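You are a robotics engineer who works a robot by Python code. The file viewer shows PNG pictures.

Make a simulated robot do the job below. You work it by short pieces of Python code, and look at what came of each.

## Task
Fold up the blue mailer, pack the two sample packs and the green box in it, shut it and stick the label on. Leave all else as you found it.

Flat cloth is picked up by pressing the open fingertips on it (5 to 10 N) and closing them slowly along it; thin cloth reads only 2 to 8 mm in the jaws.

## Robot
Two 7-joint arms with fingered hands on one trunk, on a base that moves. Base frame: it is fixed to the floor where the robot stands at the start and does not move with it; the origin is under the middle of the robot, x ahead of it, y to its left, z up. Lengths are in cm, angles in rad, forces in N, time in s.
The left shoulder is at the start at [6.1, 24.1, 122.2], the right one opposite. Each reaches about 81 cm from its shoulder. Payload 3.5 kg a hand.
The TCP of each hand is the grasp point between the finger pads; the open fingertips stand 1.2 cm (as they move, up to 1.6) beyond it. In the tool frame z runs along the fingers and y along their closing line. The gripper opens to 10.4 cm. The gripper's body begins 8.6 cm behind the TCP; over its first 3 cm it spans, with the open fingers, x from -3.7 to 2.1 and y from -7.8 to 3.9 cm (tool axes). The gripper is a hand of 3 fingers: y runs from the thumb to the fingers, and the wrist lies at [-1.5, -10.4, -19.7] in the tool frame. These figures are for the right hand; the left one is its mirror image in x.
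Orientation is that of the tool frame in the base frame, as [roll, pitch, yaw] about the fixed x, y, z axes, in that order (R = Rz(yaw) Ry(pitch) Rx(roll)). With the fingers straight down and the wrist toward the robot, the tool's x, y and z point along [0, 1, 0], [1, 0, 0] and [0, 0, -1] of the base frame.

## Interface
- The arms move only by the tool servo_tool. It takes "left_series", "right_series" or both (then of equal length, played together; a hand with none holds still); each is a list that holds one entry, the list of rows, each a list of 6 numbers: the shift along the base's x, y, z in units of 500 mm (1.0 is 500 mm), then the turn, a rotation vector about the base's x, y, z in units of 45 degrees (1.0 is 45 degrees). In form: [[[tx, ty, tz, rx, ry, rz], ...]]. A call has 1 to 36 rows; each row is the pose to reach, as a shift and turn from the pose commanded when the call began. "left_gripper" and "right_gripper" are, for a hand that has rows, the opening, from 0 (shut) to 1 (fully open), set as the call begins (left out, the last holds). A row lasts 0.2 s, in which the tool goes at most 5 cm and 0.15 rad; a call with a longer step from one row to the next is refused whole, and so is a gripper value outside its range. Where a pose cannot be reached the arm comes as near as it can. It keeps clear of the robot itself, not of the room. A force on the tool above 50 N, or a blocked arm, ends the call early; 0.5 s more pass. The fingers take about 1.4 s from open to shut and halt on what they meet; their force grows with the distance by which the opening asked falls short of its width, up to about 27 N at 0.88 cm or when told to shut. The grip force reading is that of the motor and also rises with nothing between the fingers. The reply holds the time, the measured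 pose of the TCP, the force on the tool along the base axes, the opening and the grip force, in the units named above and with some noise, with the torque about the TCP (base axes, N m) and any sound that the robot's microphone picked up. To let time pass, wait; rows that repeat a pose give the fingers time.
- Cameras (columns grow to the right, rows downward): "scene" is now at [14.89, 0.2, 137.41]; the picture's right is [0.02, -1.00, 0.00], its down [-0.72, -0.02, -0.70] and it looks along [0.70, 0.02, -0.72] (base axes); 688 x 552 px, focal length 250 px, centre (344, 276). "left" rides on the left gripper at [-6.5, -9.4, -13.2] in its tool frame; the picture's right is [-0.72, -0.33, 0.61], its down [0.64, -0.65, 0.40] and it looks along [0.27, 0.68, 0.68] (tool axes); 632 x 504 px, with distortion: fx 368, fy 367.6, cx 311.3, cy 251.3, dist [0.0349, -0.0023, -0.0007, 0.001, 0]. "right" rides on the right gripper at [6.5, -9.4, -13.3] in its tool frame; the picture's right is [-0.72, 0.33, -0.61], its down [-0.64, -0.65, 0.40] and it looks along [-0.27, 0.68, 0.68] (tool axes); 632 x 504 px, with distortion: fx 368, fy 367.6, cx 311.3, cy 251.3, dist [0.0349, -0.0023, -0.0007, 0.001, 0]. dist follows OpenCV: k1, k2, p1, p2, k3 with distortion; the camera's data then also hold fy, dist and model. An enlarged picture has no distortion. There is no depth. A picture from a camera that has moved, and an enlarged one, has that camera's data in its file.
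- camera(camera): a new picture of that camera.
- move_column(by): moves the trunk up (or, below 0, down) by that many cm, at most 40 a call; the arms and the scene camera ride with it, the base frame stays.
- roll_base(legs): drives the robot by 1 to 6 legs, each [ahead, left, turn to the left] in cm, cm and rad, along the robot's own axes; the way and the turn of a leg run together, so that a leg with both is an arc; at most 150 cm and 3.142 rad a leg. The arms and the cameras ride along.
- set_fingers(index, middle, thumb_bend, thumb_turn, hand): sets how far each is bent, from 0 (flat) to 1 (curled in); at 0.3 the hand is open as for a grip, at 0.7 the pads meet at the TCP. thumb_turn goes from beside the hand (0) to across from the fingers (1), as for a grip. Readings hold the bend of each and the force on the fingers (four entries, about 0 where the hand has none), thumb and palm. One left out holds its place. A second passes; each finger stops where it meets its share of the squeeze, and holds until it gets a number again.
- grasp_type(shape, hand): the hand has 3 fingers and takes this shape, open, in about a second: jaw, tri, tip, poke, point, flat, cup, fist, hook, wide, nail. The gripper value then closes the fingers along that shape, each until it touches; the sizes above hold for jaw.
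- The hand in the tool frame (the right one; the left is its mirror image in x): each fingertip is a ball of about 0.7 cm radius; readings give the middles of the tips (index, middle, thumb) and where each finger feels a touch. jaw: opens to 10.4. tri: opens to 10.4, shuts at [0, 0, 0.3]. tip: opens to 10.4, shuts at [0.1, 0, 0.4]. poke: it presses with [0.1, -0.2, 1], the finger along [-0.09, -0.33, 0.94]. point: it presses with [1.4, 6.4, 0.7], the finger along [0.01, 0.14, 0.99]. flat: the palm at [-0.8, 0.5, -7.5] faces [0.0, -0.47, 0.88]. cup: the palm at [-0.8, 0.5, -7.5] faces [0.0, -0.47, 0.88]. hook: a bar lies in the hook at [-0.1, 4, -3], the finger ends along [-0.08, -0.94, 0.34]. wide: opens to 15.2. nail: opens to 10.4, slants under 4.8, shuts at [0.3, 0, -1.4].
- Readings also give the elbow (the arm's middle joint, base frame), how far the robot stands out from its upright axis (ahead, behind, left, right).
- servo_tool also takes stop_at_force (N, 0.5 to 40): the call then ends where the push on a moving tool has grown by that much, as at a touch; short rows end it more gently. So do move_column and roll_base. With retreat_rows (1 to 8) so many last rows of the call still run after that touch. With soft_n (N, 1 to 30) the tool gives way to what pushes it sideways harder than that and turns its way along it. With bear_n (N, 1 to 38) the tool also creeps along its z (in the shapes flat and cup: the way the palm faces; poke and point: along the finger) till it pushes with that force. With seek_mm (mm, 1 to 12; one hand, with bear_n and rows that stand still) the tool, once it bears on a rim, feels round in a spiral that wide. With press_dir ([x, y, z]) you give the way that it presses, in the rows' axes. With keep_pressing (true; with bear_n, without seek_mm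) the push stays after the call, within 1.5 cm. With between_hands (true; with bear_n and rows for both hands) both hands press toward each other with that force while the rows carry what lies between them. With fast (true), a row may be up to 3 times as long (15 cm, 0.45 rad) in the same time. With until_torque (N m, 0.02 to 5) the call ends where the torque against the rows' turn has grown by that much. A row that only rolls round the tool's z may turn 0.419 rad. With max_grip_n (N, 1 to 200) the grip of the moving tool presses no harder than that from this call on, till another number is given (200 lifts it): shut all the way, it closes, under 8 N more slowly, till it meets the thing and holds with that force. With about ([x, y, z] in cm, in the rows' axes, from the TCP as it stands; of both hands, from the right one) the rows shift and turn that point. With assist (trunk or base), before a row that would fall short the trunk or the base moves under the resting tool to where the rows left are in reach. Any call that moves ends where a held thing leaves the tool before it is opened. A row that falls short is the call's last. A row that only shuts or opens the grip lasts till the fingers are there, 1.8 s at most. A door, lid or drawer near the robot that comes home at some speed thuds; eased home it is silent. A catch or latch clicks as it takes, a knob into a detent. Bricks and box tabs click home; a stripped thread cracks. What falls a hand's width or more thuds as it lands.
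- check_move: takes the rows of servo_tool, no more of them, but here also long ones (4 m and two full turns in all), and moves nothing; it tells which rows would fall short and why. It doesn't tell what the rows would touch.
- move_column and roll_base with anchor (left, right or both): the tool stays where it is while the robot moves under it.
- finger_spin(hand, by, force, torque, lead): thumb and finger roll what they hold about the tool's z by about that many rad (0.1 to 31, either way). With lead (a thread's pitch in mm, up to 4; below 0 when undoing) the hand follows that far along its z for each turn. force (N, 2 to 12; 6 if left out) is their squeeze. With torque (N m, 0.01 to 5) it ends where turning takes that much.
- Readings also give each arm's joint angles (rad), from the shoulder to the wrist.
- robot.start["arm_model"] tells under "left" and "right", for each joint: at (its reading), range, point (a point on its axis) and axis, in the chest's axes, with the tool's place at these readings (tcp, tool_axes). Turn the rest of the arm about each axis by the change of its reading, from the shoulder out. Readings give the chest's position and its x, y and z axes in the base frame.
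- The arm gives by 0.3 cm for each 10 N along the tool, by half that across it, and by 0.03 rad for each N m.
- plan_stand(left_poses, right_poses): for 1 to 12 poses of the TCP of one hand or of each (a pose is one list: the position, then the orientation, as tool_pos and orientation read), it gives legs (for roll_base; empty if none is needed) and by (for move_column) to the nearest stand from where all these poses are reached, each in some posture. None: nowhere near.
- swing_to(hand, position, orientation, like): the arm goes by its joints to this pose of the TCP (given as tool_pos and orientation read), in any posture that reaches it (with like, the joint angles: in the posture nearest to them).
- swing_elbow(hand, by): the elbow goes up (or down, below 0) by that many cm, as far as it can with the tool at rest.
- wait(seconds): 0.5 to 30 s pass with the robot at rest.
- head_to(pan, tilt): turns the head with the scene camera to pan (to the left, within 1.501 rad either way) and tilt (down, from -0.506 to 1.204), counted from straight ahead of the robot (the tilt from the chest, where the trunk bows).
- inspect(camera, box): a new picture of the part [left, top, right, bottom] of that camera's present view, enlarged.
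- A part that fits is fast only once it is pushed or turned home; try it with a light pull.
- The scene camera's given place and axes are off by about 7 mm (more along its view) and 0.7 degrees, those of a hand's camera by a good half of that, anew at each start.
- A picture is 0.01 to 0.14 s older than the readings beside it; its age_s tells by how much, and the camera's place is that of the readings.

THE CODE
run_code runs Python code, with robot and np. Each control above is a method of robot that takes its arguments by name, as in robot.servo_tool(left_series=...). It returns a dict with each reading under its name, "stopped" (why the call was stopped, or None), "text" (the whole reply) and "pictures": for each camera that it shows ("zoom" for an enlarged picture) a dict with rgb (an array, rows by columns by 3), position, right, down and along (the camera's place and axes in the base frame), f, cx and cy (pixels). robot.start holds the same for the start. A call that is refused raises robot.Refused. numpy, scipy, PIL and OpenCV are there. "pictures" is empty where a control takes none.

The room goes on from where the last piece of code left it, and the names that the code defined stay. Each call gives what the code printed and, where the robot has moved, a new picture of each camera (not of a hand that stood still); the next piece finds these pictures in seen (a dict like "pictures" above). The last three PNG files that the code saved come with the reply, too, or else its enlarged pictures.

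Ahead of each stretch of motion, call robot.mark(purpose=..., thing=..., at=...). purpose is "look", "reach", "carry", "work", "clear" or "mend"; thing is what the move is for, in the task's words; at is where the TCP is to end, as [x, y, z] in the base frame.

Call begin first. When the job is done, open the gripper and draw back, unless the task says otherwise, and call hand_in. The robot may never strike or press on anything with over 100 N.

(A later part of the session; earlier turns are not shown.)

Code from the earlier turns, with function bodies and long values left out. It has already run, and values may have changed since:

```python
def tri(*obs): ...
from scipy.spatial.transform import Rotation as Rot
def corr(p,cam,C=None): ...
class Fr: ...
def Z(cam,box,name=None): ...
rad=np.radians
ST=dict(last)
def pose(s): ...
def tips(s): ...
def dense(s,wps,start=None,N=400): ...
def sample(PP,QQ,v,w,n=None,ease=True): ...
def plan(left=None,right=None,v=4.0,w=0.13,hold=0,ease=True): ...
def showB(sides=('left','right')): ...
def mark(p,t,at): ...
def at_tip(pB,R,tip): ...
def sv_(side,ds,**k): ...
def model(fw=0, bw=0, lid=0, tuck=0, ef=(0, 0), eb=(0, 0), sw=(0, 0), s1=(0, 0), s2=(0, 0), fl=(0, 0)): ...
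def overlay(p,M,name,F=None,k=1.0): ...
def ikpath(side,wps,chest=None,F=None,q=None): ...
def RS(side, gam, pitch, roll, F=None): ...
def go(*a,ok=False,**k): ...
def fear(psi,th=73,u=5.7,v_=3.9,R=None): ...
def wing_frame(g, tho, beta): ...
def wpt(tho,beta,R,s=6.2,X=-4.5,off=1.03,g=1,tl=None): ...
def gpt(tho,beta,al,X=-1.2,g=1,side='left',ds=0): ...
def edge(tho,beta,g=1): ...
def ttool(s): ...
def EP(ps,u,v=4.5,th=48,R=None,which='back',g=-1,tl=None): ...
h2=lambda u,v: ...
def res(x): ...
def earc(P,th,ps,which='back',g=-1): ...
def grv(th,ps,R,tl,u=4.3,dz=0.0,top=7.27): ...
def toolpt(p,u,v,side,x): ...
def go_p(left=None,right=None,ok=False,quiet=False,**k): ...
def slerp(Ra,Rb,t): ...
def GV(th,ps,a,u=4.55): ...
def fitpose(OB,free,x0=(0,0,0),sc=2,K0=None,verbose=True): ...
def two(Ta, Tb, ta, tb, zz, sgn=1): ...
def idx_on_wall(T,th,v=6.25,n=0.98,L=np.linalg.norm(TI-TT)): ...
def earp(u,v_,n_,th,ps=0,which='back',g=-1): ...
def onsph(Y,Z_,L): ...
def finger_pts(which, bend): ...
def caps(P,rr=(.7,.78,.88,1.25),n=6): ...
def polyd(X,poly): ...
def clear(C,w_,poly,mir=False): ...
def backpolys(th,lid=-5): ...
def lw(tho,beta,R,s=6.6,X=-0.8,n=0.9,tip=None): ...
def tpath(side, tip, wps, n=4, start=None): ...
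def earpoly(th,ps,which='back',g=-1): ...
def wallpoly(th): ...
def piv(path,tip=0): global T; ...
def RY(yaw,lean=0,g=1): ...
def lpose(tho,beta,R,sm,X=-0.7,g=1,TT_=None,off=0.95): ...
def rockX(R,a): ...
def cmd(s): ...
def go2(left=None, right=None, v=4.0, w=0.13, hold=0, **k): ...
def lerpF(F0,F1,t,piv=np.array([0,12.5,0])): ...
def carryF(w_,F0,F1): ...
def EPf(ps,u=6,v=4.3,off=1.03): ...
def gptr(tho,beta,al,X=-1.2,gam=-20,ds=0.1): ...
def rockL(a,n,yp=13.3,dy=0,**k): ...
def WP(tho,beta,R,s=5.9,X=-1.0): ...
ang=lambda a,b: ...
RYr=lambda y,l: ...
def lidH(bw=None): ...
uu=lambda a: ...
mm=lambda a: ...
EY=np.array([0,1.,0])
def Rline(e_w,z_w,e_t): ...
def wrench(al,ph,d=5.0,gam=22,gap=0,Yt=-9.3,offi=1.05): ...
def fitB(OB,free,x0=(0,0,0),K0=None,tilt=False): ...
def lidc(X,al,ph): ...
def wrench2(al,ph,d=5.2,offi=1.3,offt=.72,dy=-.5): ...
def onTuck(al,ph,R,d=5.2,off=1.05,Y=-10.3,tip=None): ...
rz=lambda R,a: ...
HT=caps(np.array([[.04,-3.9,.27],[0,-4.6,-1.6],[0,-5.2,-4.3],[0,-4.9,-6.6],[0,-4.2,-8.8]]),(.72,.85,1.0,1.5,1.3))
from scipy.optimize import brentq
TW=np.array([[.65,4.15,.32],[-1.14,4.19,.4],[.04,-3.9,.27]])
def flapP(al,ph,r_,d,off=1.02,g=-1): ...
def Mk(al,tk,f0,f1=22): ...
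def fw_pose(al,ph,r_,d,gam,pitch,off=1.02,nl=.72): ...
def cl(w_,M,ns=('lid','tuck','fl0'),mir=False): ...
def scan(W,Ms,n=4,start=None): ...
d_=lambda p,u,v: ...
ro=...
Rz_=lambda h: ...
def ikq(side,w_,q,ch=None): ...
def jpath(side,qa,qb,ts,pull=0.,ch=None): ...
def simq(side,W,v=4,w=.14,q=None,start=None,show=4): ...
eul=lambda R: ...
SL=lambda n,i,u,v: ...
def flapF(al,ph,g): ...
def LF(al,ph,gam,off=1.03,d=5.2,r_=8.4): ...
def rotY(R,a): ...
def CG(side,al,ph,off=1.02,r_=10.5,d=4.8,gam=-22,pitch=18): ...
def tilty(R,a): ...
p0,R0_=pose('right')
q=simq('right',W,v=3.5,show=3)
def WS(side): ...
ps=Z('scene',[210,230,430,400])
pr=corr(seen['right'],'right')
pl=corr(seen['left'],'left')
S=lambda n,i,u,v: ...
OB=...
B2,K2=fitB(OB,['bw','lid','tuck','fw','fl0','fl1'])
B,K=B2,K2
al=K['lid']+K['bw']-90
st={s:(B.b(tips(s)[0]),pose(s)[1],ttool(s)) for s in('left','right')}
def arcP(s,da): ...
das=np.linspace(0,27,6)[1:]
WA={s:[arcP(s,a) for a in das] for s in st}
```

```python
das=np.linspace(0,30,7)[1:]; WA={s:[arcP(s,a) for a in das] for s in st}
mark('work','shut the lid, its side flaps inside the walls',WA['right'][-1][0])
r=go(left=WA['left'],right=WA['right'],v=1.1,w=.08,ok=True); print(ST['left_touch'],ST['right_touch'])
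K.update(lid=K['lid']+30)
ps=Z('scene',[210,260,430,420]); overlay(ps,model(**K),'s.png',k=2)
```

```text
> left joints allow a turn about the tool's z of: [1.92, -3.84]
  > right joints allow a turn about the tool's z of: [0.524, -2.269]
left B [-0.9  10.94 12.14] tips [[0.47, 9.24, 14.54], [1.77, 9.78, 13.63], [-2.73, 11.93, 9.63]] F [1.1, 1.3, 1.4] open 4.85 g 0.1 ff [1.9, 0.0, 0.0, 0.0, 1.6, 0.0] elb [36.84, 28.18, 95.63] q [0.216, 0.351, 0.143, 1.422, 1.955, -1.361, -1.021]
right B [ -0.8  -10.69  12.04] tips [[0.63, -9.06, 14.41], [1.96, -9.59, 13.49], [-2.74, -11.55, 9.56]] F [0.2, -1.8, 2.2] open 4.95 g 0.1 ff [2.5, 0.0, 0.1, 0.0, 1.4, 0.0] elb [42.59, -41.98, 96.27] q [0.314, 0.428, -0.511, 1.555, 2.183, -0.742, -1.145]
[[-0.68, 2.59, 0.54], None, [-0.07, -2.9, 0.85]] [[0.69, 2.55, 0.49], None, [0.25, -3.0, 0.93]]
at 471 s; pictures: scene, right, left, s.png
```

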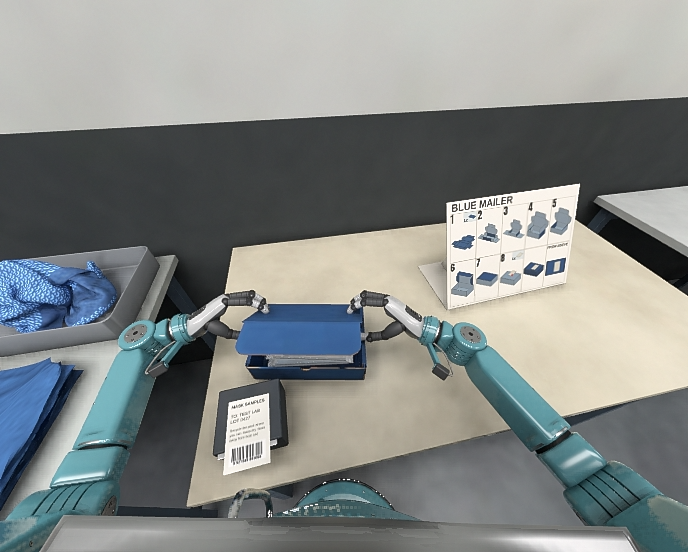

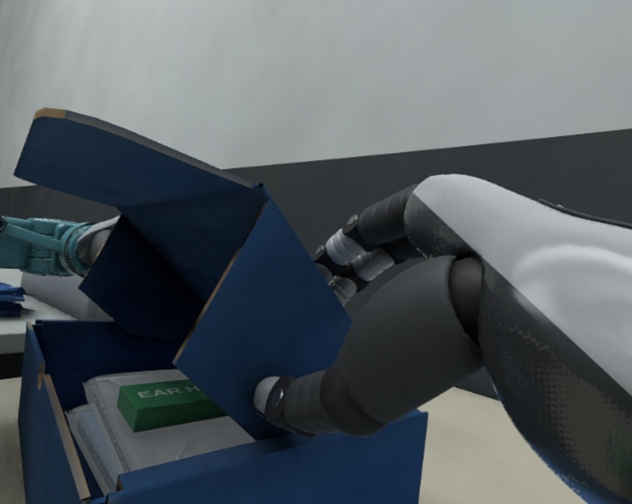

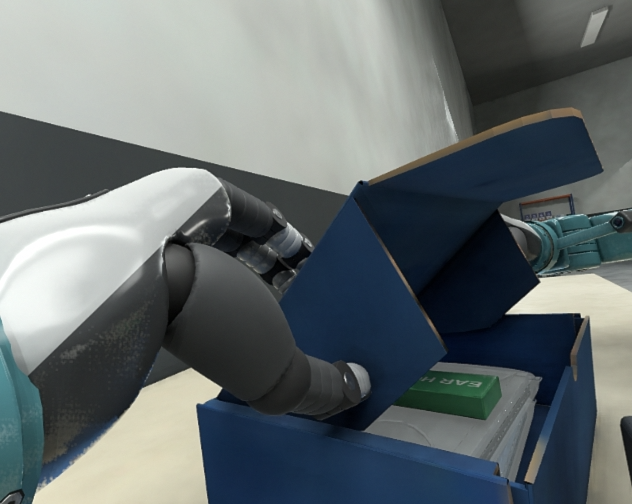

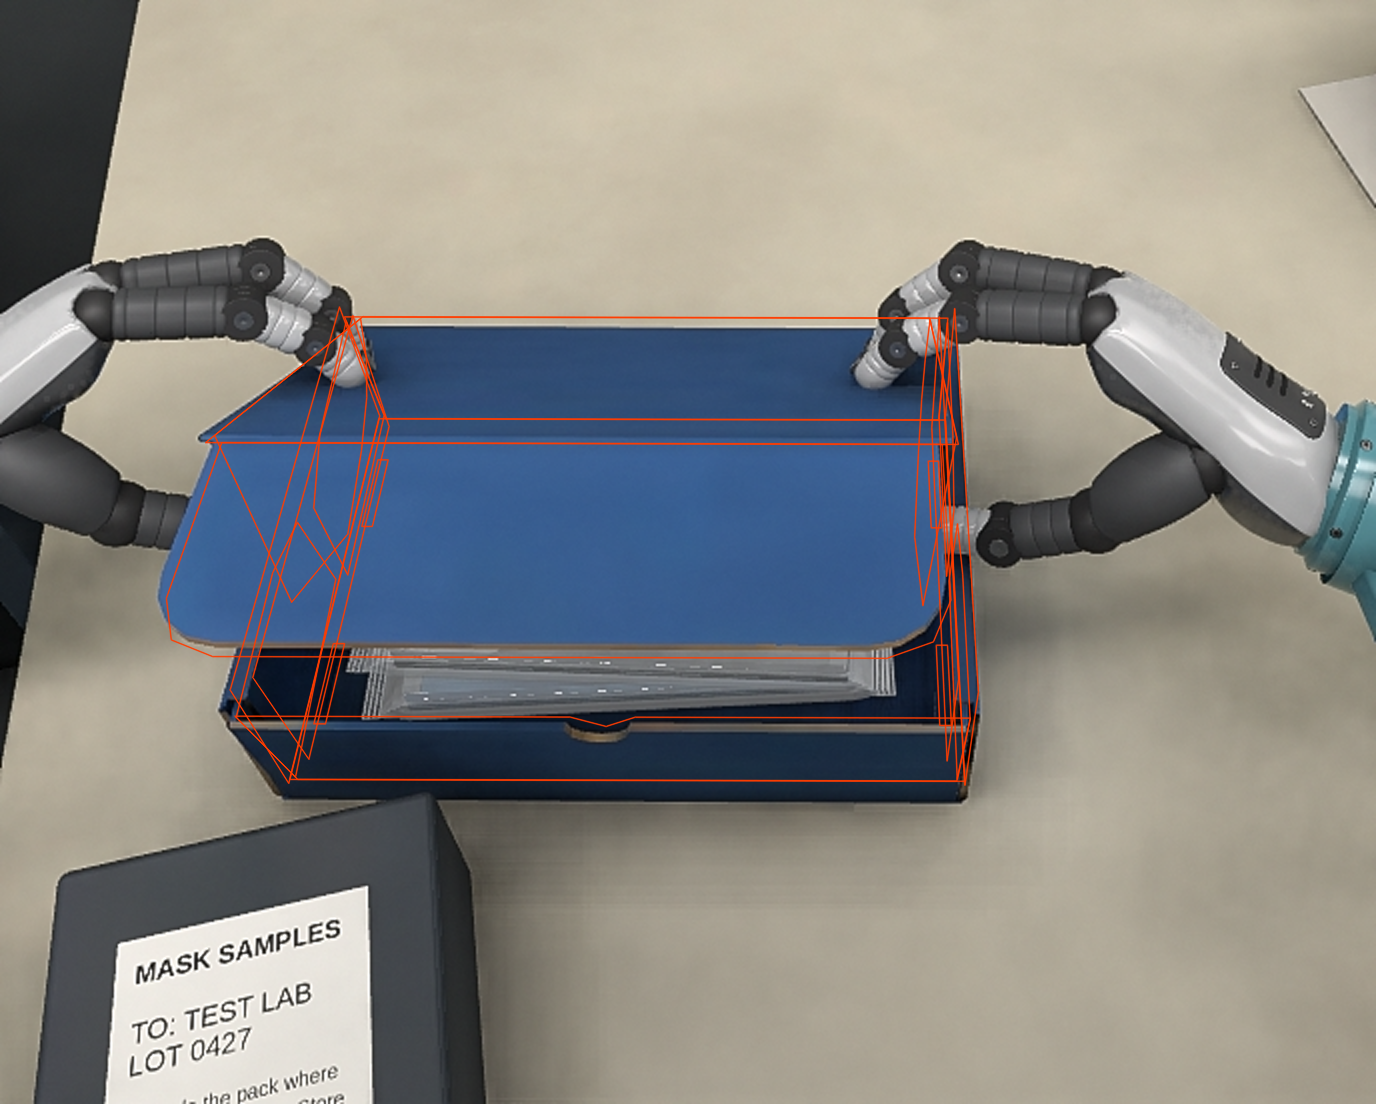

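```python
pr=corr(seen['right'],'right'); pl=corr(seen['left'],'left'); pr['hand']=pl['hand']=1
S=lambda n,i,u,v:(ps,n,i,*h2(u,v))
OB=[S('front',5,229,725),S('front',1,968,727),S('lid',1,953,443),S('lid',2,199,440),S('pt',(-8.35,12.7,-.2),281,799),S('pt',(-8.35,-12.7,-.2),965,802),S('tuck',4,205,647),S('tuck',3,885,651),
    (pr,'lid',1,261,187),(pr,'fl0',5,175,363),(pr,'fl1',5,80,287),(pr,'pt',(8.25,-12.95,7.85),427,413),(pr,'front',5,25,324),(pl,'lid',2,362,183),(pl,'fl1',5,446,352),(pl,'fl0',5,539,284),(pl,'pt',(8.25,12.95,7.85),198,406),(pl,'pt',(-8.25,12.95,7.85),512,488),(pl,'front',1,587,319)]
B,K=fitB(OB,['bw','lid','tuck','fw','fl0','fl1'],x0=(-.5,0,0)); al=K['lid']+K['bw']-90; print(al); showB()
for nm,a,b in(('L wall front outer',(ps,*h2(220,710)),(pl,512,488)),):
    t=tri(a,b); print(nm,B.b(t[0]).round(2),t[1])
```

```text
shift [-0.61  0.1   0.08] tilt 0.0 {'bw': 89.2, 'lid': 51.8, 'tuck': 34.0, 'fw': 85.0, 'fl0': 98.8, 'fl1': 102.2} res [0.3, 0.3, 1.7, 0.4, 2.9, 2.0, 1.1, 0.9, 1.4, 0.9, 1.0, 1.6, 0.8, 1.3, 0.7, 1.7, 1.4, 3.8, 1.2]
51.05987065599831
left B [-0.28 10.84 12.14] tips [[1.09, 9.14, 14.54], [2.4, 9.68, 13.63], [-2.1, 11.83, 9.63]] F [1.1, 1.3, 1.4] open 4.85 g 0.1 ff [1.9, 0.0, 0.0, 0.0, 1.6, 0.0] elb [36.84, 28.18, 95.63] q [0.216, 0.351, 0.143, 1.422, 1.955, -1.361, -1.021]
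right B [ -0.21 -10.79  12.04] tips [[1.23, -9.17, 14.41], [2.56, -9.7, 13.49], [-2.15, -11.65, 9.56]] F [0.2, -1.8, 2.2] open 4.95 g 0.1 ff [2.5, 0.0, 0.1, 0.0, 1.4, 0.0] elb [42.59, -41.98, 96.27] q [0.314, 0.428, -0.511, 1.555, 2.183, -0.742, -1.145]
L wall front outer [-8.27 12.84  7.58] [0.04, 0.04]
at 471 s; pictures: none, as the robot has not moved
```

```python
TLh=np.array([[-.63,4.3,.35],[1.12,4.3,.4],[0,-4.35,.3]])
Rh=Rline(np.array([1.,0,0]),np.array([0,-np.cos(rad(52)),-np.sin(rad(52))]),TLh[0]-TLh[2])
Hh=at_tip(np.array([-3.0,12.6,9.3]),Rh,TLh[2])
pL,RL=pose('left')
W=[(pL+B.R@[.7,1.6,1.5],RL),(B.w([1.2,14.0,12.2]),slerp(RL,Rh,.55)),(Hh[0]+B.R@[0,.5,1.3],Rh),Hh]
M=model(**K)
P,Q=sample(*dense('left',W),.7,.05)
for p,R in list(zip(P,Q.as_matrix()))[1::3]+[Hh]: print(B.b(p+TLh@R.T).round(1).tolist(),cl((p,R),M,('lid','fl1','out1'),True))
ikpath('left',W); print(robot.check_move(**plan(W,None,v=2,w=.12))['text'])
```

```text
[[2.1, 9.5, 16.1], [3.5, 9.9, 15.2], [-2.5, 12.9, 9.6]] {'lid': [1.6, 1.8, 4.2, 6.2], 'fl1': [2.1, 2.3, 1.2, 5.7], 'out1': [7.9, 6.9, 1.2, 4.0]}
[[2.8, 10.7, 16.7], [4.2, 11.2, 15.7], [-2.2, 14.1, 10.5]] {'lid': [2.6, 2.7, 3.7, 7.2], 'fl1': [2.7, 2.7, 2.2, 6.6], 'out1': [8.2, 7.1, 2.4, 5.5]}
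[[3.6, 11.4, 16.1], [4.8, 12.1, 15.0], [-2.3, 14.6, 10.6]] {'lid': [2.6, 2.6, 4.0, 7.4], 'fl1': [2.6, 2.6, 2.7, 6.9], 'out1': [7.4, 6.3, 2.7, 6.1]}
[[4.2, 11.9, 15.2], [5.2, 12.8, 14.1], [-2.5, 14.8, 10.6]] {'lid': [2.4, 2.3, 4.2, 7.4], 'fl1': [2.4, 2.3, 3.0, 6.8], 'out1': [6.5, 5.3, 2.8, 6.3]}
[[4.7, 12.3, 14.3], [5.5, 13.3, 13.1], [-2.7, 14.8, 10.6]] {'lid': [2.0, 2.0, 4.4, 7.1], 'fl1': [2.0, 2.0, 3.0, 6.5], 'out1': [5.6, 4.4, 2.7, 6.3]}
[[5.1, 12.6, 13.4], [5.7, 13.7, 12.2], [-2.9, 14.5, 10.7]] {'lid': [1.7, 1.9, 4.3, 6.5], 'fl1': [1.7, 1.9, 2.8, 5.9], 'out1': [4.7, 3.6, 2.6, 6.2]}
[[5.4, 12.8, 12.6], [5.7, 14.0, 11.4], [-3.0, 14.1, 10.8]] {'lid': [1.4, 1.8, 4.1, 5.7], 'fl1': [1.4, 1.8, 2.4, 5.1], 'out1': [3.9, 2.9, 2.5, 6.1]}
[[5.6, 13.0, 11.7], [5.7, 14.3, 10.5], [-3.0, 13.6, 10.9]] {'lid': [1.0, 1.9, 3.9, 4.8], 'fl1': [1.0, 1.9, 2.0, 4.2], 'out1': [3.0, 2.3, 2.4, 6.0]}
[[5.7, 13.0, 10.3], [5.5, 14.3, 9.2], [-3.0, 13.0, 10.3]] {'lid': [0.5, 1.9, 3.7, 4.0], 'fl1': [0.5, 1.9, 1.5, 3.3], 'out1': [1.6, 1.3, 1.6, 5.3]}
[[5.7, 12.6, 9.3], [5.5, 13.9, 8.2], [-3.0, 12.6, 9.3]] {'lid': [0.2, 1.9, 3.8, 3.9], 'fl1': [0.2, 1.7, 1.3, 3.1], 'out1': [0.7, 0.5, 0.6, 4.2]}
tcp [ 0.4 12.4 13.6] err 0.0 0 q [ 0.25  0.38  0.16  1.41  1.97 -1.38 -0.99] elb [-32.  28.  16.] wr [-5. 34. 15.] d 48
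tcp [ 1.2 14.  12.2] err 0.0 0 q [ 0.1   0.39  0.22  1.81  1.42 -1.14 -0.24] elb [-36.  28.  15.] wr [-9. 32. 21.] d 40
tcp [ 1.3 13.5 10.7] err 0.0 0 q [ 0.14  0.3   0.15  2.02  0.81 -1.35  0.39] elb [-35.  26.  15.] wr [-9. 26. 26.] d 36
tcp [ 1.3 13.   9.4] err 0.0 0 q [ 0.13  0.29  0.14  1.99  0.8  -1.32  0.37] elb [-35.  25.  14.] wr [-9. 26. 24.] d 36
every row is in reach
left fingertips at the last pose, as now bent (base frame): [[75.1, 16.0, 89.6], [74.9, 17.3, 88.5], [68.7, 15.8, 89.5]]
at 471 s; pictures: scene
```

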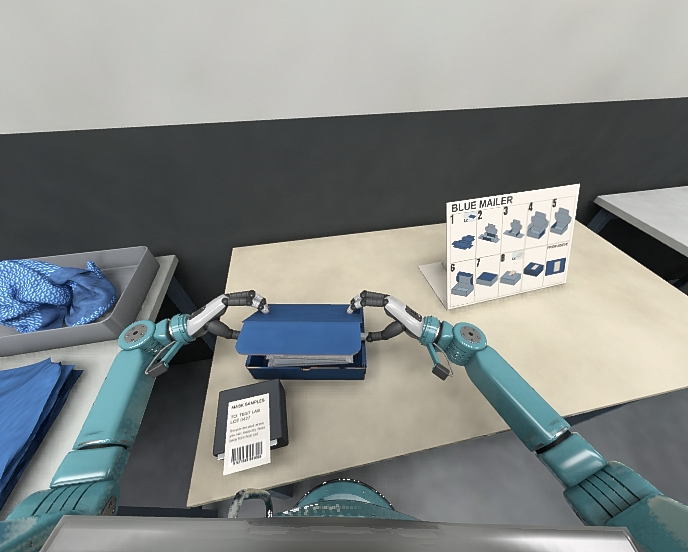

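```python
mark('reach','top of the left wall, to hold the mailer',Hh[0])
r=go(left=W,v=2.0,w=.13,left_gripper=0.7); showB(['right']); print(ttool('left').round(2))
K['fl'][1]=90
ps=Z('scene',[210,260,430,420]); overlay(ps,model(**K),'s.png',k=2)
pl=corr(robot.camera(camera='left')['pictures']['left'],'left'); pl['hand']=1; overlay(pl,model(**K),'l.png',k=2)
```

```text
> left joints allow a turn about the tool's z of: [3.316, -2.443]
left B [ 1.46 13.2   9.52] tips [[5.97, 12.88, 9.37], [5.64, 14.04, 8.37], [-2.9, 12.76, 9.3]] F [-0.9, 3.2, 1.4] open 7.37 g 0.0 ff [1.4, 0.1, 0.1, 0.0, 1.0, 0.0] elb [33.65, 33.39, 97.93] q [0.113, 0.576, -0.068, 1.997, 0.895, -1.079, 0.593]
right B [ -0.22 -10.83  12.02] tips [[1.22, -9.2, 14.38], [2.55, -9.74, 13.46], [-2.17, -11.7, 9.55]] F [0.7, -1.7, 1.2] open 4.91 g 0.0 ff [2.5, 0.0, 0.0, 0.0, 1.4, 0.0] elb [42.59, -41.98, 96.27] q [0.314, 0.428, -0.513, 1.553, 2.185, -0.744, -1.143]
[[-0.5   4.48  0.37]
 [ 1.05  4.27  0.44]
 [ 0.12 -4.37  0.4 ]]
at 474 s; pictures: scene, left, s.png, l.png
```

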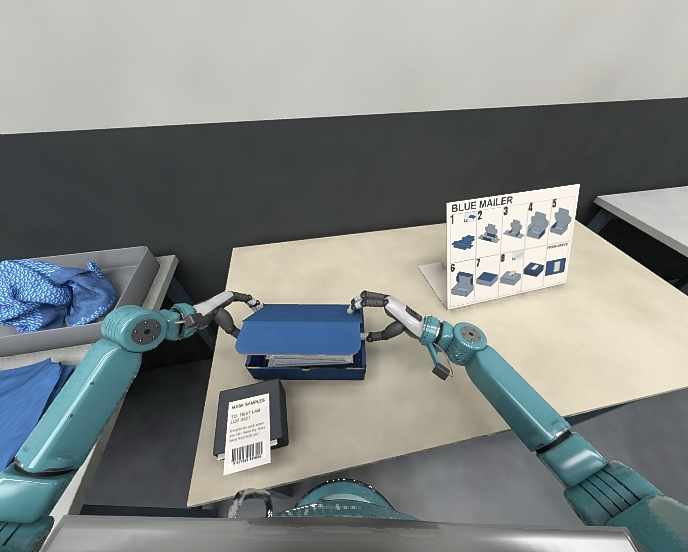

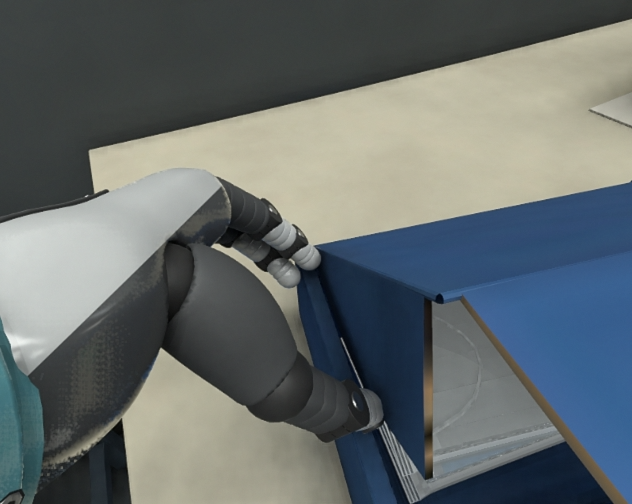

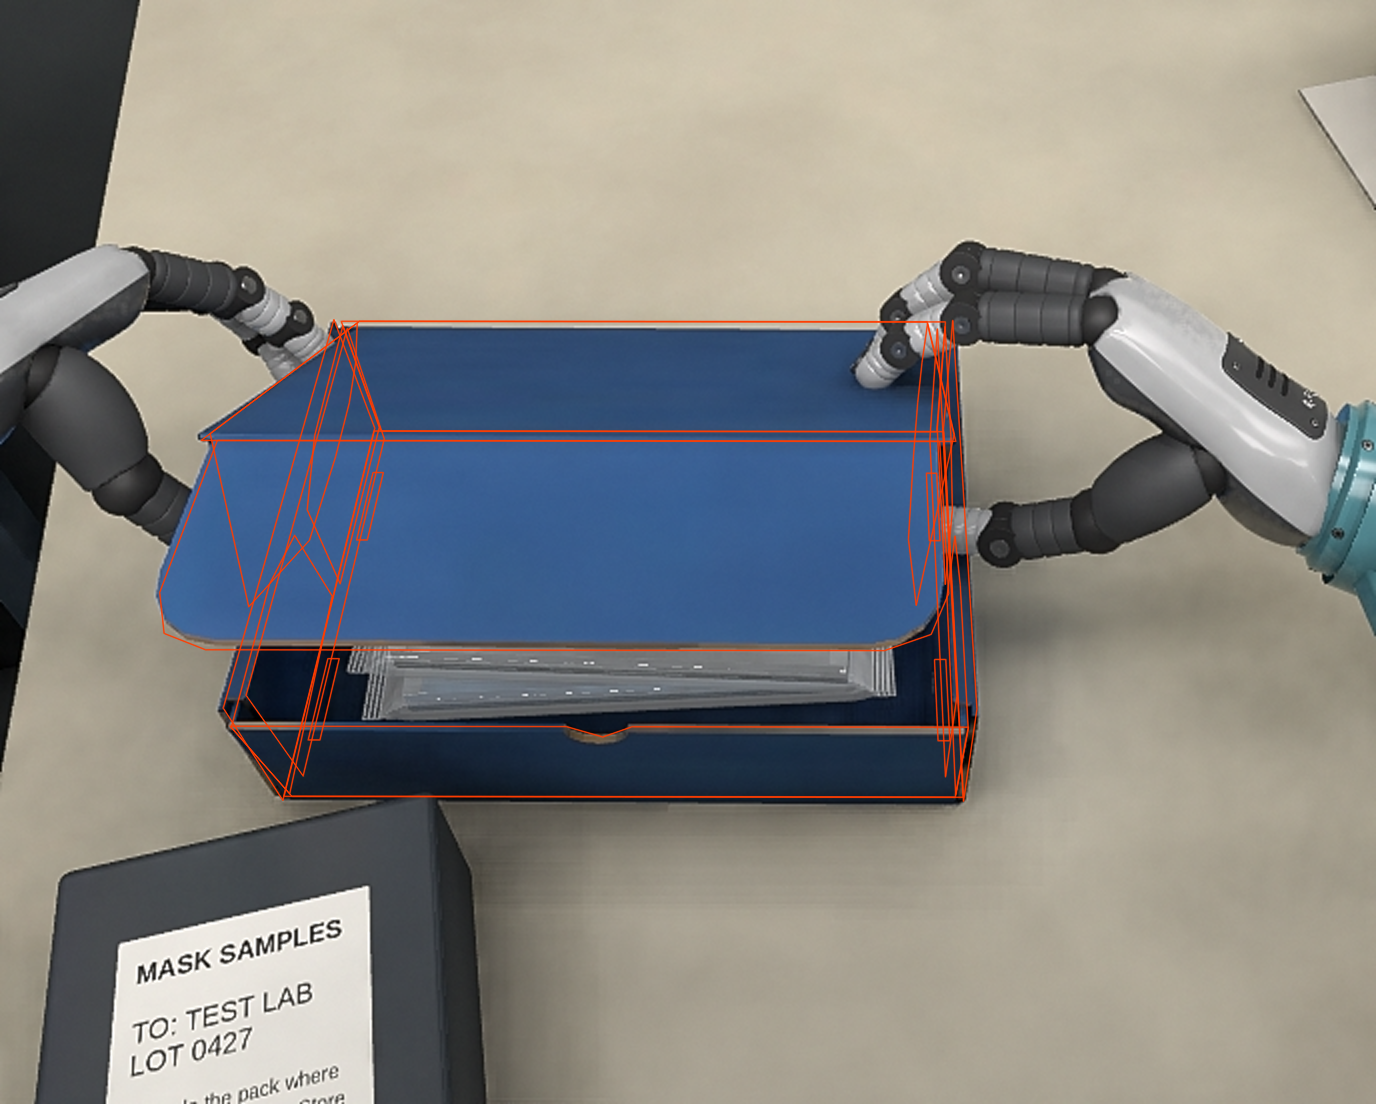

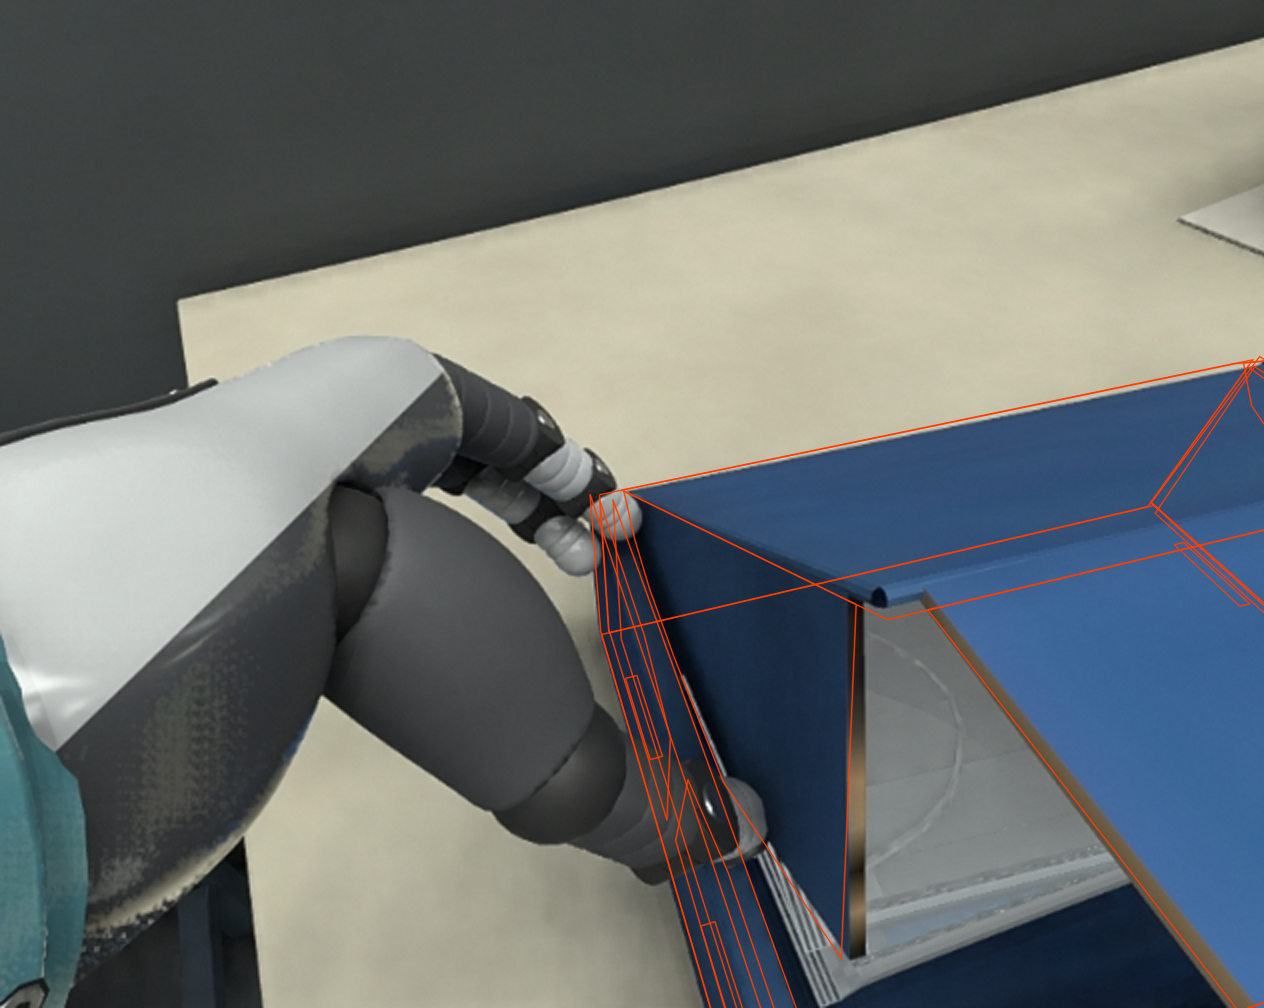

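```python
mark('work','hold the mailer down by its left wall',pose('left')[0]-[0,0,.9])
r=sv_('left',[[0,0,-.35],[0,0,-.7],[0,0,-1.0],[0,0,-1.2],[0,0,-1.2],[0,0,-1.2]],bear_n=17,press_dir=[0,0,-1],keep_pressing=True); showB(['right'])
pl=Z('left',[200,180,500,500],'l.png')
```

```text
> left joints allow a turn about the tool's z of: [3.142, -2.443]
left B [ 1.44 13.33  8.66] tips [[5.7, 12.71, 8.68], [5.35, 14.15, 7.54], [-3.08, 12.61, 8.75]] F [-0.6, 6.5, 16.8] open 7.12 g 3.2 ff [7.0, 0.0, 0.0, 0.0, 11.4, 0.0] elb [33.58, 33.51, 97.97] q [0.108, 0.574, -0.072, 1.967, 0.909, -1.047, 0.562]
touch [[-0.27, 4.65, 1.04], None, [0.12, -5.06, 1.01]]
right B [ -0.39 -10.9   12.02] tips [[1.01, -9.27, 14.48], [2.38, -9.81, 13.46], [-2.34, -11.79, 9.56]] F [0.9, -0.2, 1.0] open 4.88 g 0.0 ff [2.5, 0.0, 0.1, 0.0, 1.4, 0.0] elb [42.78, -41.76, 96.53] q [0.316, 0.429, -0.513, 1.553, 2.183, -0.742, -1.141]
at 476 s; pictures: scene, left, l.png
```

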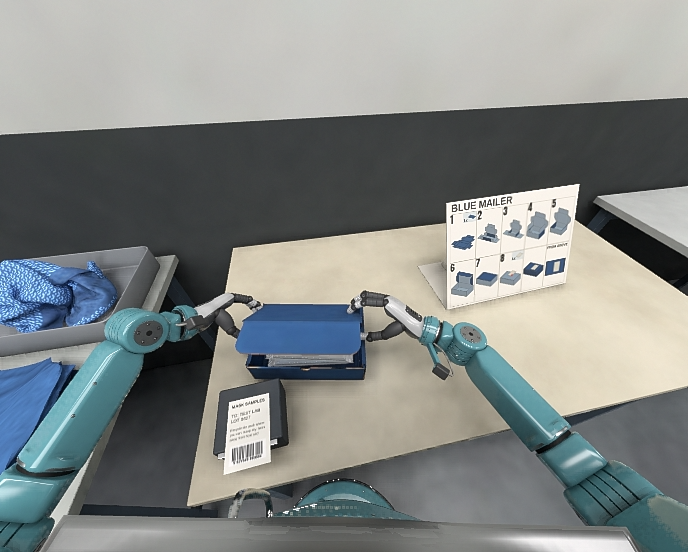

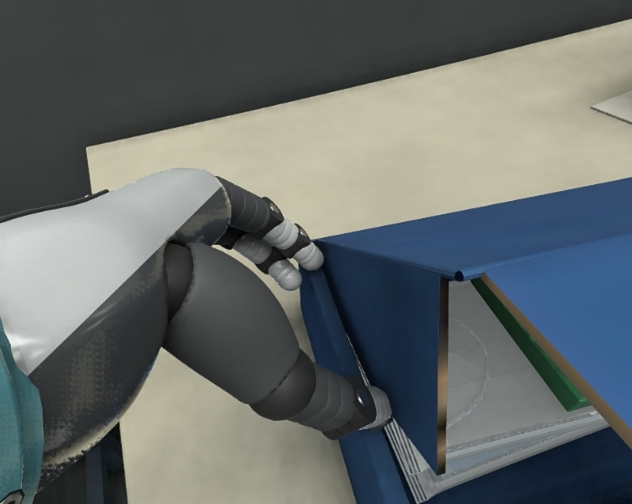

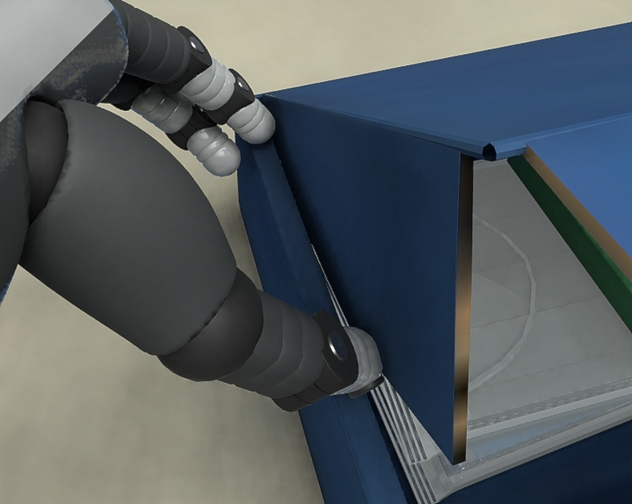

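```python
def tuckP(al,ph,d=4.8,off=1.02,Y=0):
    C=lidH()+16*uu(al); return C+d*uu(al+ph)-off*mm(al+ph)+Y*EY
def fro(ro): 
    w_=at_tip(tuckP(58,104,4.7),RS('right',0,50,ro),TW[2]); X=B.b(w_[0]+TW[:2]@w_[1].T)-lidH(); return (X@mm(58)).max()+1.05
ro=brentq(fro,-70,0); Rt=RS('right',0,50,ro); print('roll',ro)
p0,R0_=pose('right')
Tup=at_tip(np.array([-7.0,-1.5,26.0]),Rt,TW[2])
W=[(p0+B.R@[1.5,-2.6,2.0],R0_),(B.w([1.0,-17.5,18]),slerp(R0_,Rt,.25)),(B.w([-1.5,-16,25.5]),slerp(R0_,Rt,.6)),(B.w([-3,-8,27.8]),slerp(R0_,Rt,.9)),Tup]
for a in(36,44): scan(W,Mk(a,34,90,90))
q=simq('right',W,v=3,show=4)
ikpath('right',[at_tip(tuckP(a,ph),Rt,TW[2]) for a,ph in((40,35),(51,65),(58,104))]+[at_tip(tuckP(70,104),rotY(Rt,12),TW[2])],q=q)
```

```text
Traceback (most recent call last):
  File "code223", line 5, in <module>
    ro=brentq(fro,-70,0); Rt=RS('right',0,50,ro); print('roll',ro)
ValueError: f(a) and f(b) must have different signs
at 476 s; pictures: none, as the robot has not moved
```

```python
for ro in(0,-15,-30,-45,-60,-75,-90):
    w_=at_tip(tuckP(58,104,4.7),RS('right',0,50,ro),TW[2]); X=B.b(w_[0]+TW@w_[1].T); print(ro,X.round(1).tolist(),'n',((X-lidH())@mm(58)).round(2),'r',((X-lidH())@uu(58)).round(1))
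```

```text
0 [[0.3, 0.5, 12.5], [0.3, -0.8, 11.3], [-7.8, 0.0, 12.1]] n [0.24 1.25 4.81] r [ 9.2  8.5 15.9]
-15 [[-0.2, 2.1, 13.8], [0.3, 0.8, 12.6], [-7.8, -0.0, 12.1]] n [-0.65  0.07  4.81] r [10.3  9.2 15.9]
-30 [[-1.1, 3.5, 15.0], [-0.2, 2.4, 14.0], [-7.8, -0.0, 12.1]] n [-1.18 -0.78  4.81] r [11.7 10.4 15.9]
-45 [[-2.5, 4.7, 16.0], [-1.2, 3.8, 15.2], [-7.8, 0.0, 12.1]] n [-1.29 -1.25  4.81] r [13.5 11.9 15.9]
-60 [[-4.3, 5.6, 16.8], [-2.7, 5.0, 16.1], [-7.8, -0.0, 12.1]] n [-0.98 -1.29  4.81] r [15.3 13.7 15.9]
-75 [[-6.3, 6.1, 17.2], [-4.6, 5.8, 16.9], [-7.8, -0.0, 12.1]] n [-0.28 -0.92  4.81] r [17.3 15.6 15.9]
-90 [[-8.4, 6.2, 17.3], [-6.6, 6.3, 17.2], [-7.8, -0.0, 12.1]] n [ 0.77 -0.14  4.81] r [19.1 17.6 15.9]
at 476 s; pictures: none, as the robot has not moved
```

```python
Rt=RS('right',0,50,-38)
p0,R0_=pose('right')
Tup=at_tip(np.array([-7.0,-1.5,25.5]),Rt,TW[2])
W=[(p0+B.R@[1.5,-2.6,2.0],R0_),(B.w([1.0,-18,18]),slerp(R0_,Rt,.25)),(B.w([-1.5,-16.5,25.5]),slerp(R0_,Rt,.6)),(B.w([-3,-7,27.8]),slerp(R0_,Rt,.9)),Tup]
for a in(36,44): scan(W,Mk(a,34,90,90))
q=simq('right',W,v=3,show=4)
ikpath('right',[at_tip(tuckP(a,ph),Rt,TW[2]) for a,ph in((40,35),(51,65),(58,104))]+[at_tip(tuckP(70,104),rotY(Rt,12),TW[2])],q=q)
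print(robot.check_move(**plan(None,W+[at_tip(tuckP(a,ph),Rt,TW[2]) for a,ph in((40,35),(51,65),(58,104))]+[at_tip(tuckP(70,104),rotY(Rt,12),TW[2])],v=4))['text'])
```

```text
0 [[3.1, -11.6, 17.2], [4.5, -12.0, 16.3], [-1.2, -14.6, 11.1]] {'lid': [-0.9, -0.6, 5.6, 5.8], 'tuck': [3.9, 5.5, 9.4, 7.0], 'fl0': [-0.8, 0.3, 0.4, 4.9]}
1 [[3.2, -15.8, 20.9], [4.6, -16.4, 19.9], [-1.6, -19.3, 15.3]] {'lid': [1.4, 2.1, 5.7, 8.8], 'tuck': [4.4, 6.2, 8.6, 9.5], 'fl0': [1.4, 2.1, 3.3, 7.6]}
2 [[1.0, -14.1, 27.9], [2.3, -14.9, 26.9], [-4.3, -18.0, 23.3]] {'lid': [4.8, 5.6, 6.3, 10.8], 'tuck': [5.2, 6.2, 6.1, 10.2], 'fl0': [4.8, 5.6, 6.3, 10.8]}
3 [[-0.2, -4.5, 29.7], [1.0, -5.4, 28.7], [-6.0, -8.6, 25.9]] {'lid': [7.0, 6.5, 4.9, 8.5], 'tuck': [7.0, 6.6, 1.9, 4.1], 'fl0': [7.4, 6.9, 5.6, 9.1]}
4 [[-1.0, 2.7, 29.0], [0.1, 1.7, 28.0], [-7.0, -1.5, 25.5]] {'lid': [7.4, 6.5, 6.3, 8.8], 'tuck': [6.9, 6.4, 1.6, 3.4], 'fl0': [12.1, 10.8, 8.4, 9.5]}
0 [[3.1, -11.6, 17.2], [4.5, -12.0, 16.3], [-1.2, -14.6, 11.1]] {'lid': [0.2, 0.6, 4.5, 5.8], 'tuck': [4.4, 6.4, 8.2, 6.9], 'fl0': [0.6, 1.2, 0.2, 4.5]}
1 [[3.2, -15.8, 20.9], [4.6, -16.4, 19.9], [-1.6, -19.3, 15.3]] {'lid': [2.8, 3.3, 4.8, 8.9], 'tuck': [5.5, 7.2, 7.7, 10.0], 'fl0': [2.8, 3.3, 3.3, 7.6]}
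2 [[1.0, -14.1, 27.9], [2.3, -14.9, 26.9], [-4.3, -18.0, 23.3]] {'lid': [6.5, 7.1, 6.1, 10.5], 'tuck': [6.9, 8.0, 6.5, 10.7], 'fl0': [6.5, 7.1, 6.2, 10.6]}
3 [[-0.2, -4.5, 29.7], [1.0, -5.4, 28.7], [-6.0, -8.6, 25.9]] {'lid': [8.9, 8.6, 5.1, 8.5], 'tuck': [8.9, 8.7, 4.3, 6.4], 'fl0': [9.2, 8.8, 5.8, 9.2]}
4 [[-1.0, 2.7, 29.0], [0.1, 1.7, 28.0], [-7.0, -1.5, 25.5]] {'lid': [9.0, 8.4, 6.5, 8.9], 'tuck': [9.0, 8.4, 4.3, 5.7], 'fl0': [13.3, 12.2, 8.5, 9.6]}
0 [  0. -12.  13.] e 0.0 [ 0.34  0.45 -0.5   1.55  2.19 -0.76 -1.12] elb [ 43. -42.  97.] d 45
4 [  0. -18.  21.] e 0.0 [ 0.48  0.84 -0.59  1.91  2.03 -0.54 -0.55] elb [ 45. -52. 104.] d 38
8 [ -3. -10.  28.] e 0.0 [ 0.74  0.74 -0.72  2.23  1.06 -0.75  0.6 ] elb [ 50. -49. 105.] d 31
12 [-4.  0. 27.] e 0.0 [ 0.83  0.36 -0.88  2.18  0.67 -1.04  0.86] elb [ 55. -39. 103.] d 32
max step 0.44
tcp [-3.4  1.6 24. ] err 0.0 0 q [ 0.78  0.34 -0.93  2.11  0.61 -0.96  0.82] elb [-20. -40.  21.] wr [-11. -17.  34.] d 34
tcp [-5.9  1.6 18.4] err 0.0 0 q [ 0.63  0.37 -0.98  2.11  0.48 -0.85  0.8 ] elb [-24. -41.  19.] wr [-13. -17.  29.] d 34
tcp [-4.7  1.6 13.8] err 0.0 0 q [ 0.59  0.38 -1.02  1.98  0.49 -0.69  0.74] elb [-25. -41.  18.] wr [-12. -17.  24.] d 37
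tcp [-5.7  1.6 10.9] err 0.0 0 q [ 0.44  0.38 -1.02  1.96  0.25 -0.49  0.64] elb [-29. -41.  16.] wr [-15. -17.  19.] d 37
every row is in reach
right fingertips at the last pose, as now bent (base frame): [[67.4, 6.9, 92.9], [68.6, 5.9, 92.2], [63.6, 3.2, 89.2]]
at 476 s; pictures: scene
```

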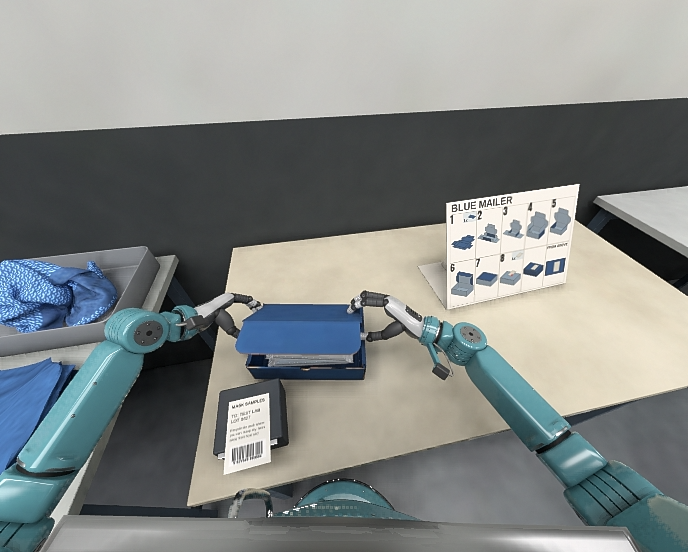

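```python
mark('reach','tuck flap of the lid',Tup[0])
r=go(right=W[:2],v=2.4,right_gripper=0.45); showB(['left'])
K['fl']=[90,93]
ps=Z('scene',[210,260,430,420]); overlay(ps,model(**K),'s.png',k=2)
```

```text
> right joints allow a turn about the tool's z of: [0.349, -2.618]
right B [  0.99 -17.81  17.92] tips [[3.24, -15.63, 20.64], [4.57, -16.3, 19.75], [-1.85, -19.19, 14.96]] F [-0.3, -0.1, -0.4] open 6.68 g 0.0 ff [0.0, 0.0, 0.0, 0.0, 0.0, 0.1] elb [44.06, -48.93, 100.96] q [0.393, 0.705, -0.508, 1.747, 2.161, -0.663, -0.826]
left B [ 1.42 13.29  8.63] tips [[5.69, 12.66, 8.65], [5.68, 14.16, 7.46], [-3.11, 12.59, 8.7]] F [-1.4, 4.8, 16.0] open 6.96 g 0.6 ff [9.5, 0.0, 0.0, 0.0, 8.8, 0.0] elb [33.62, 33.25, 97.68] q [0.106, 0.572, -0.072, 1.969, 0.906, -1.047, 0.565]
at 478 s; pictures: scene, right, s.png
```

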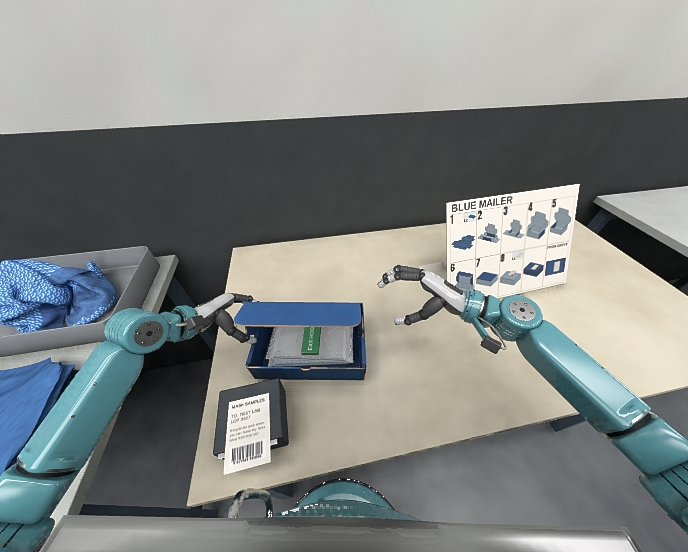

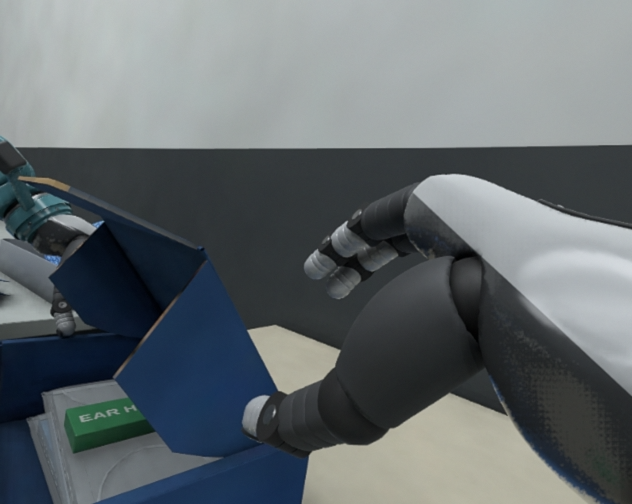

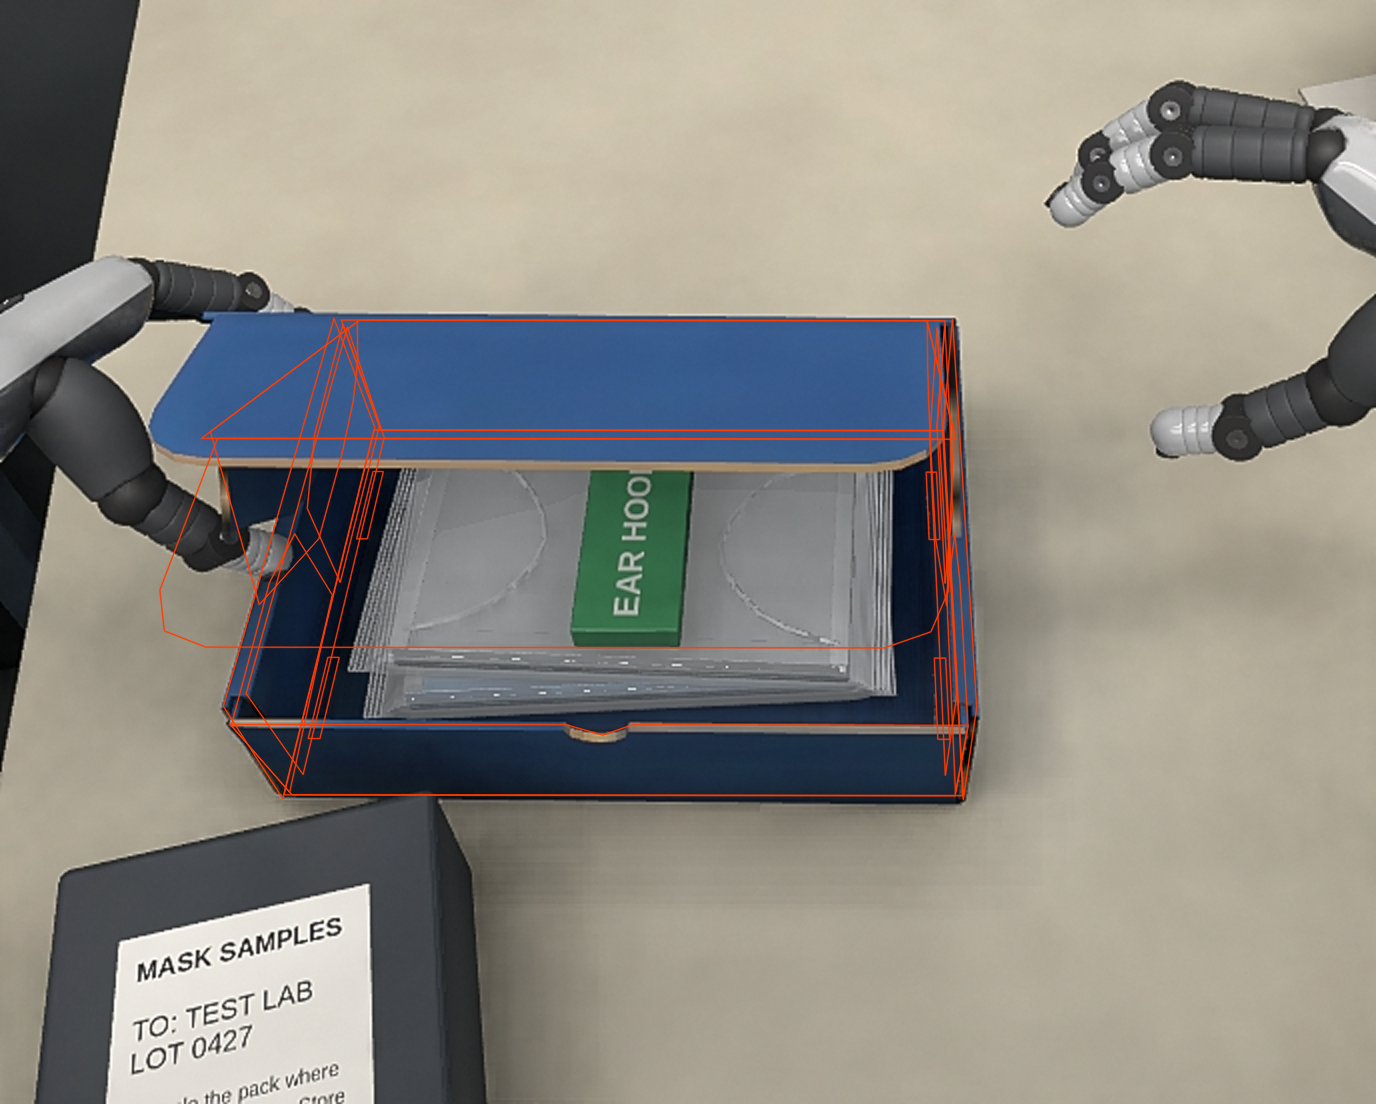

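```python
import linecache
print(K, TW, Tup, W)
ps=Z('scene',[210,260,430,420],'ps.png')
```

```text
{'fw': 85.01689983840717, 'bw': 89.23610853651844, 'lid': 51.82376211947986, 'fl': [90, 93], 'eb': [90, 90], 'ef': [90, 90], 'sw': [90, 90], 's1': [90, 90], 's2': [90, 90], 'tuck': 34.0042026304199} [[ 0.65  4.15  0.32]
 [-1.14  4.19  0.4 ]
 [ 0.04 -3.9   0.27]] (array([ 67.45,   3.09, 107.53]), array([[-0.65,  0.76, -0.04],
       [ 0.56,  0.52,  0.64],
       [ 0.51,  0.4 , -0.77]])) [(array([ 73.32, -10.2 ,  94.32]), array([[-0.82,  0.58, -0.03],
       [ 0.24,  0.39,  0.89],
       [ 0.52,  0.72, -0.46]])), (array([ 73.49, -14.7 ,  98.3 ]), array([[-0.78,  0.63, -0.02],
       [ 0.32,  0.44,  0.84],
       [ 0.54,  0.65, -0.54]])), (array([ 70.9 , -13.36, 105.8 ]), array([[-0.72,  0.69, -0.02],
       [ 0.44,  0.49,  0.76],
       [ 0.53,  0.54, -0.65]])), (array([ 68.8 ,  -3.98, 108.1 ]), array([[-0.67,  0.74, -0.04],
       [ 0.53,  0.51,  0.67],
       [ 0.52,  0.43, -0.74]])), (array([ 67.45,   3.09, 107.53]), array([[-0.65,  0.76, -0.04],
       [ 0.56,  0.52,  0.64],
       [ 0.51,  0.4 , -0.77]]))]
at 478 s; pictures: ps.png
```

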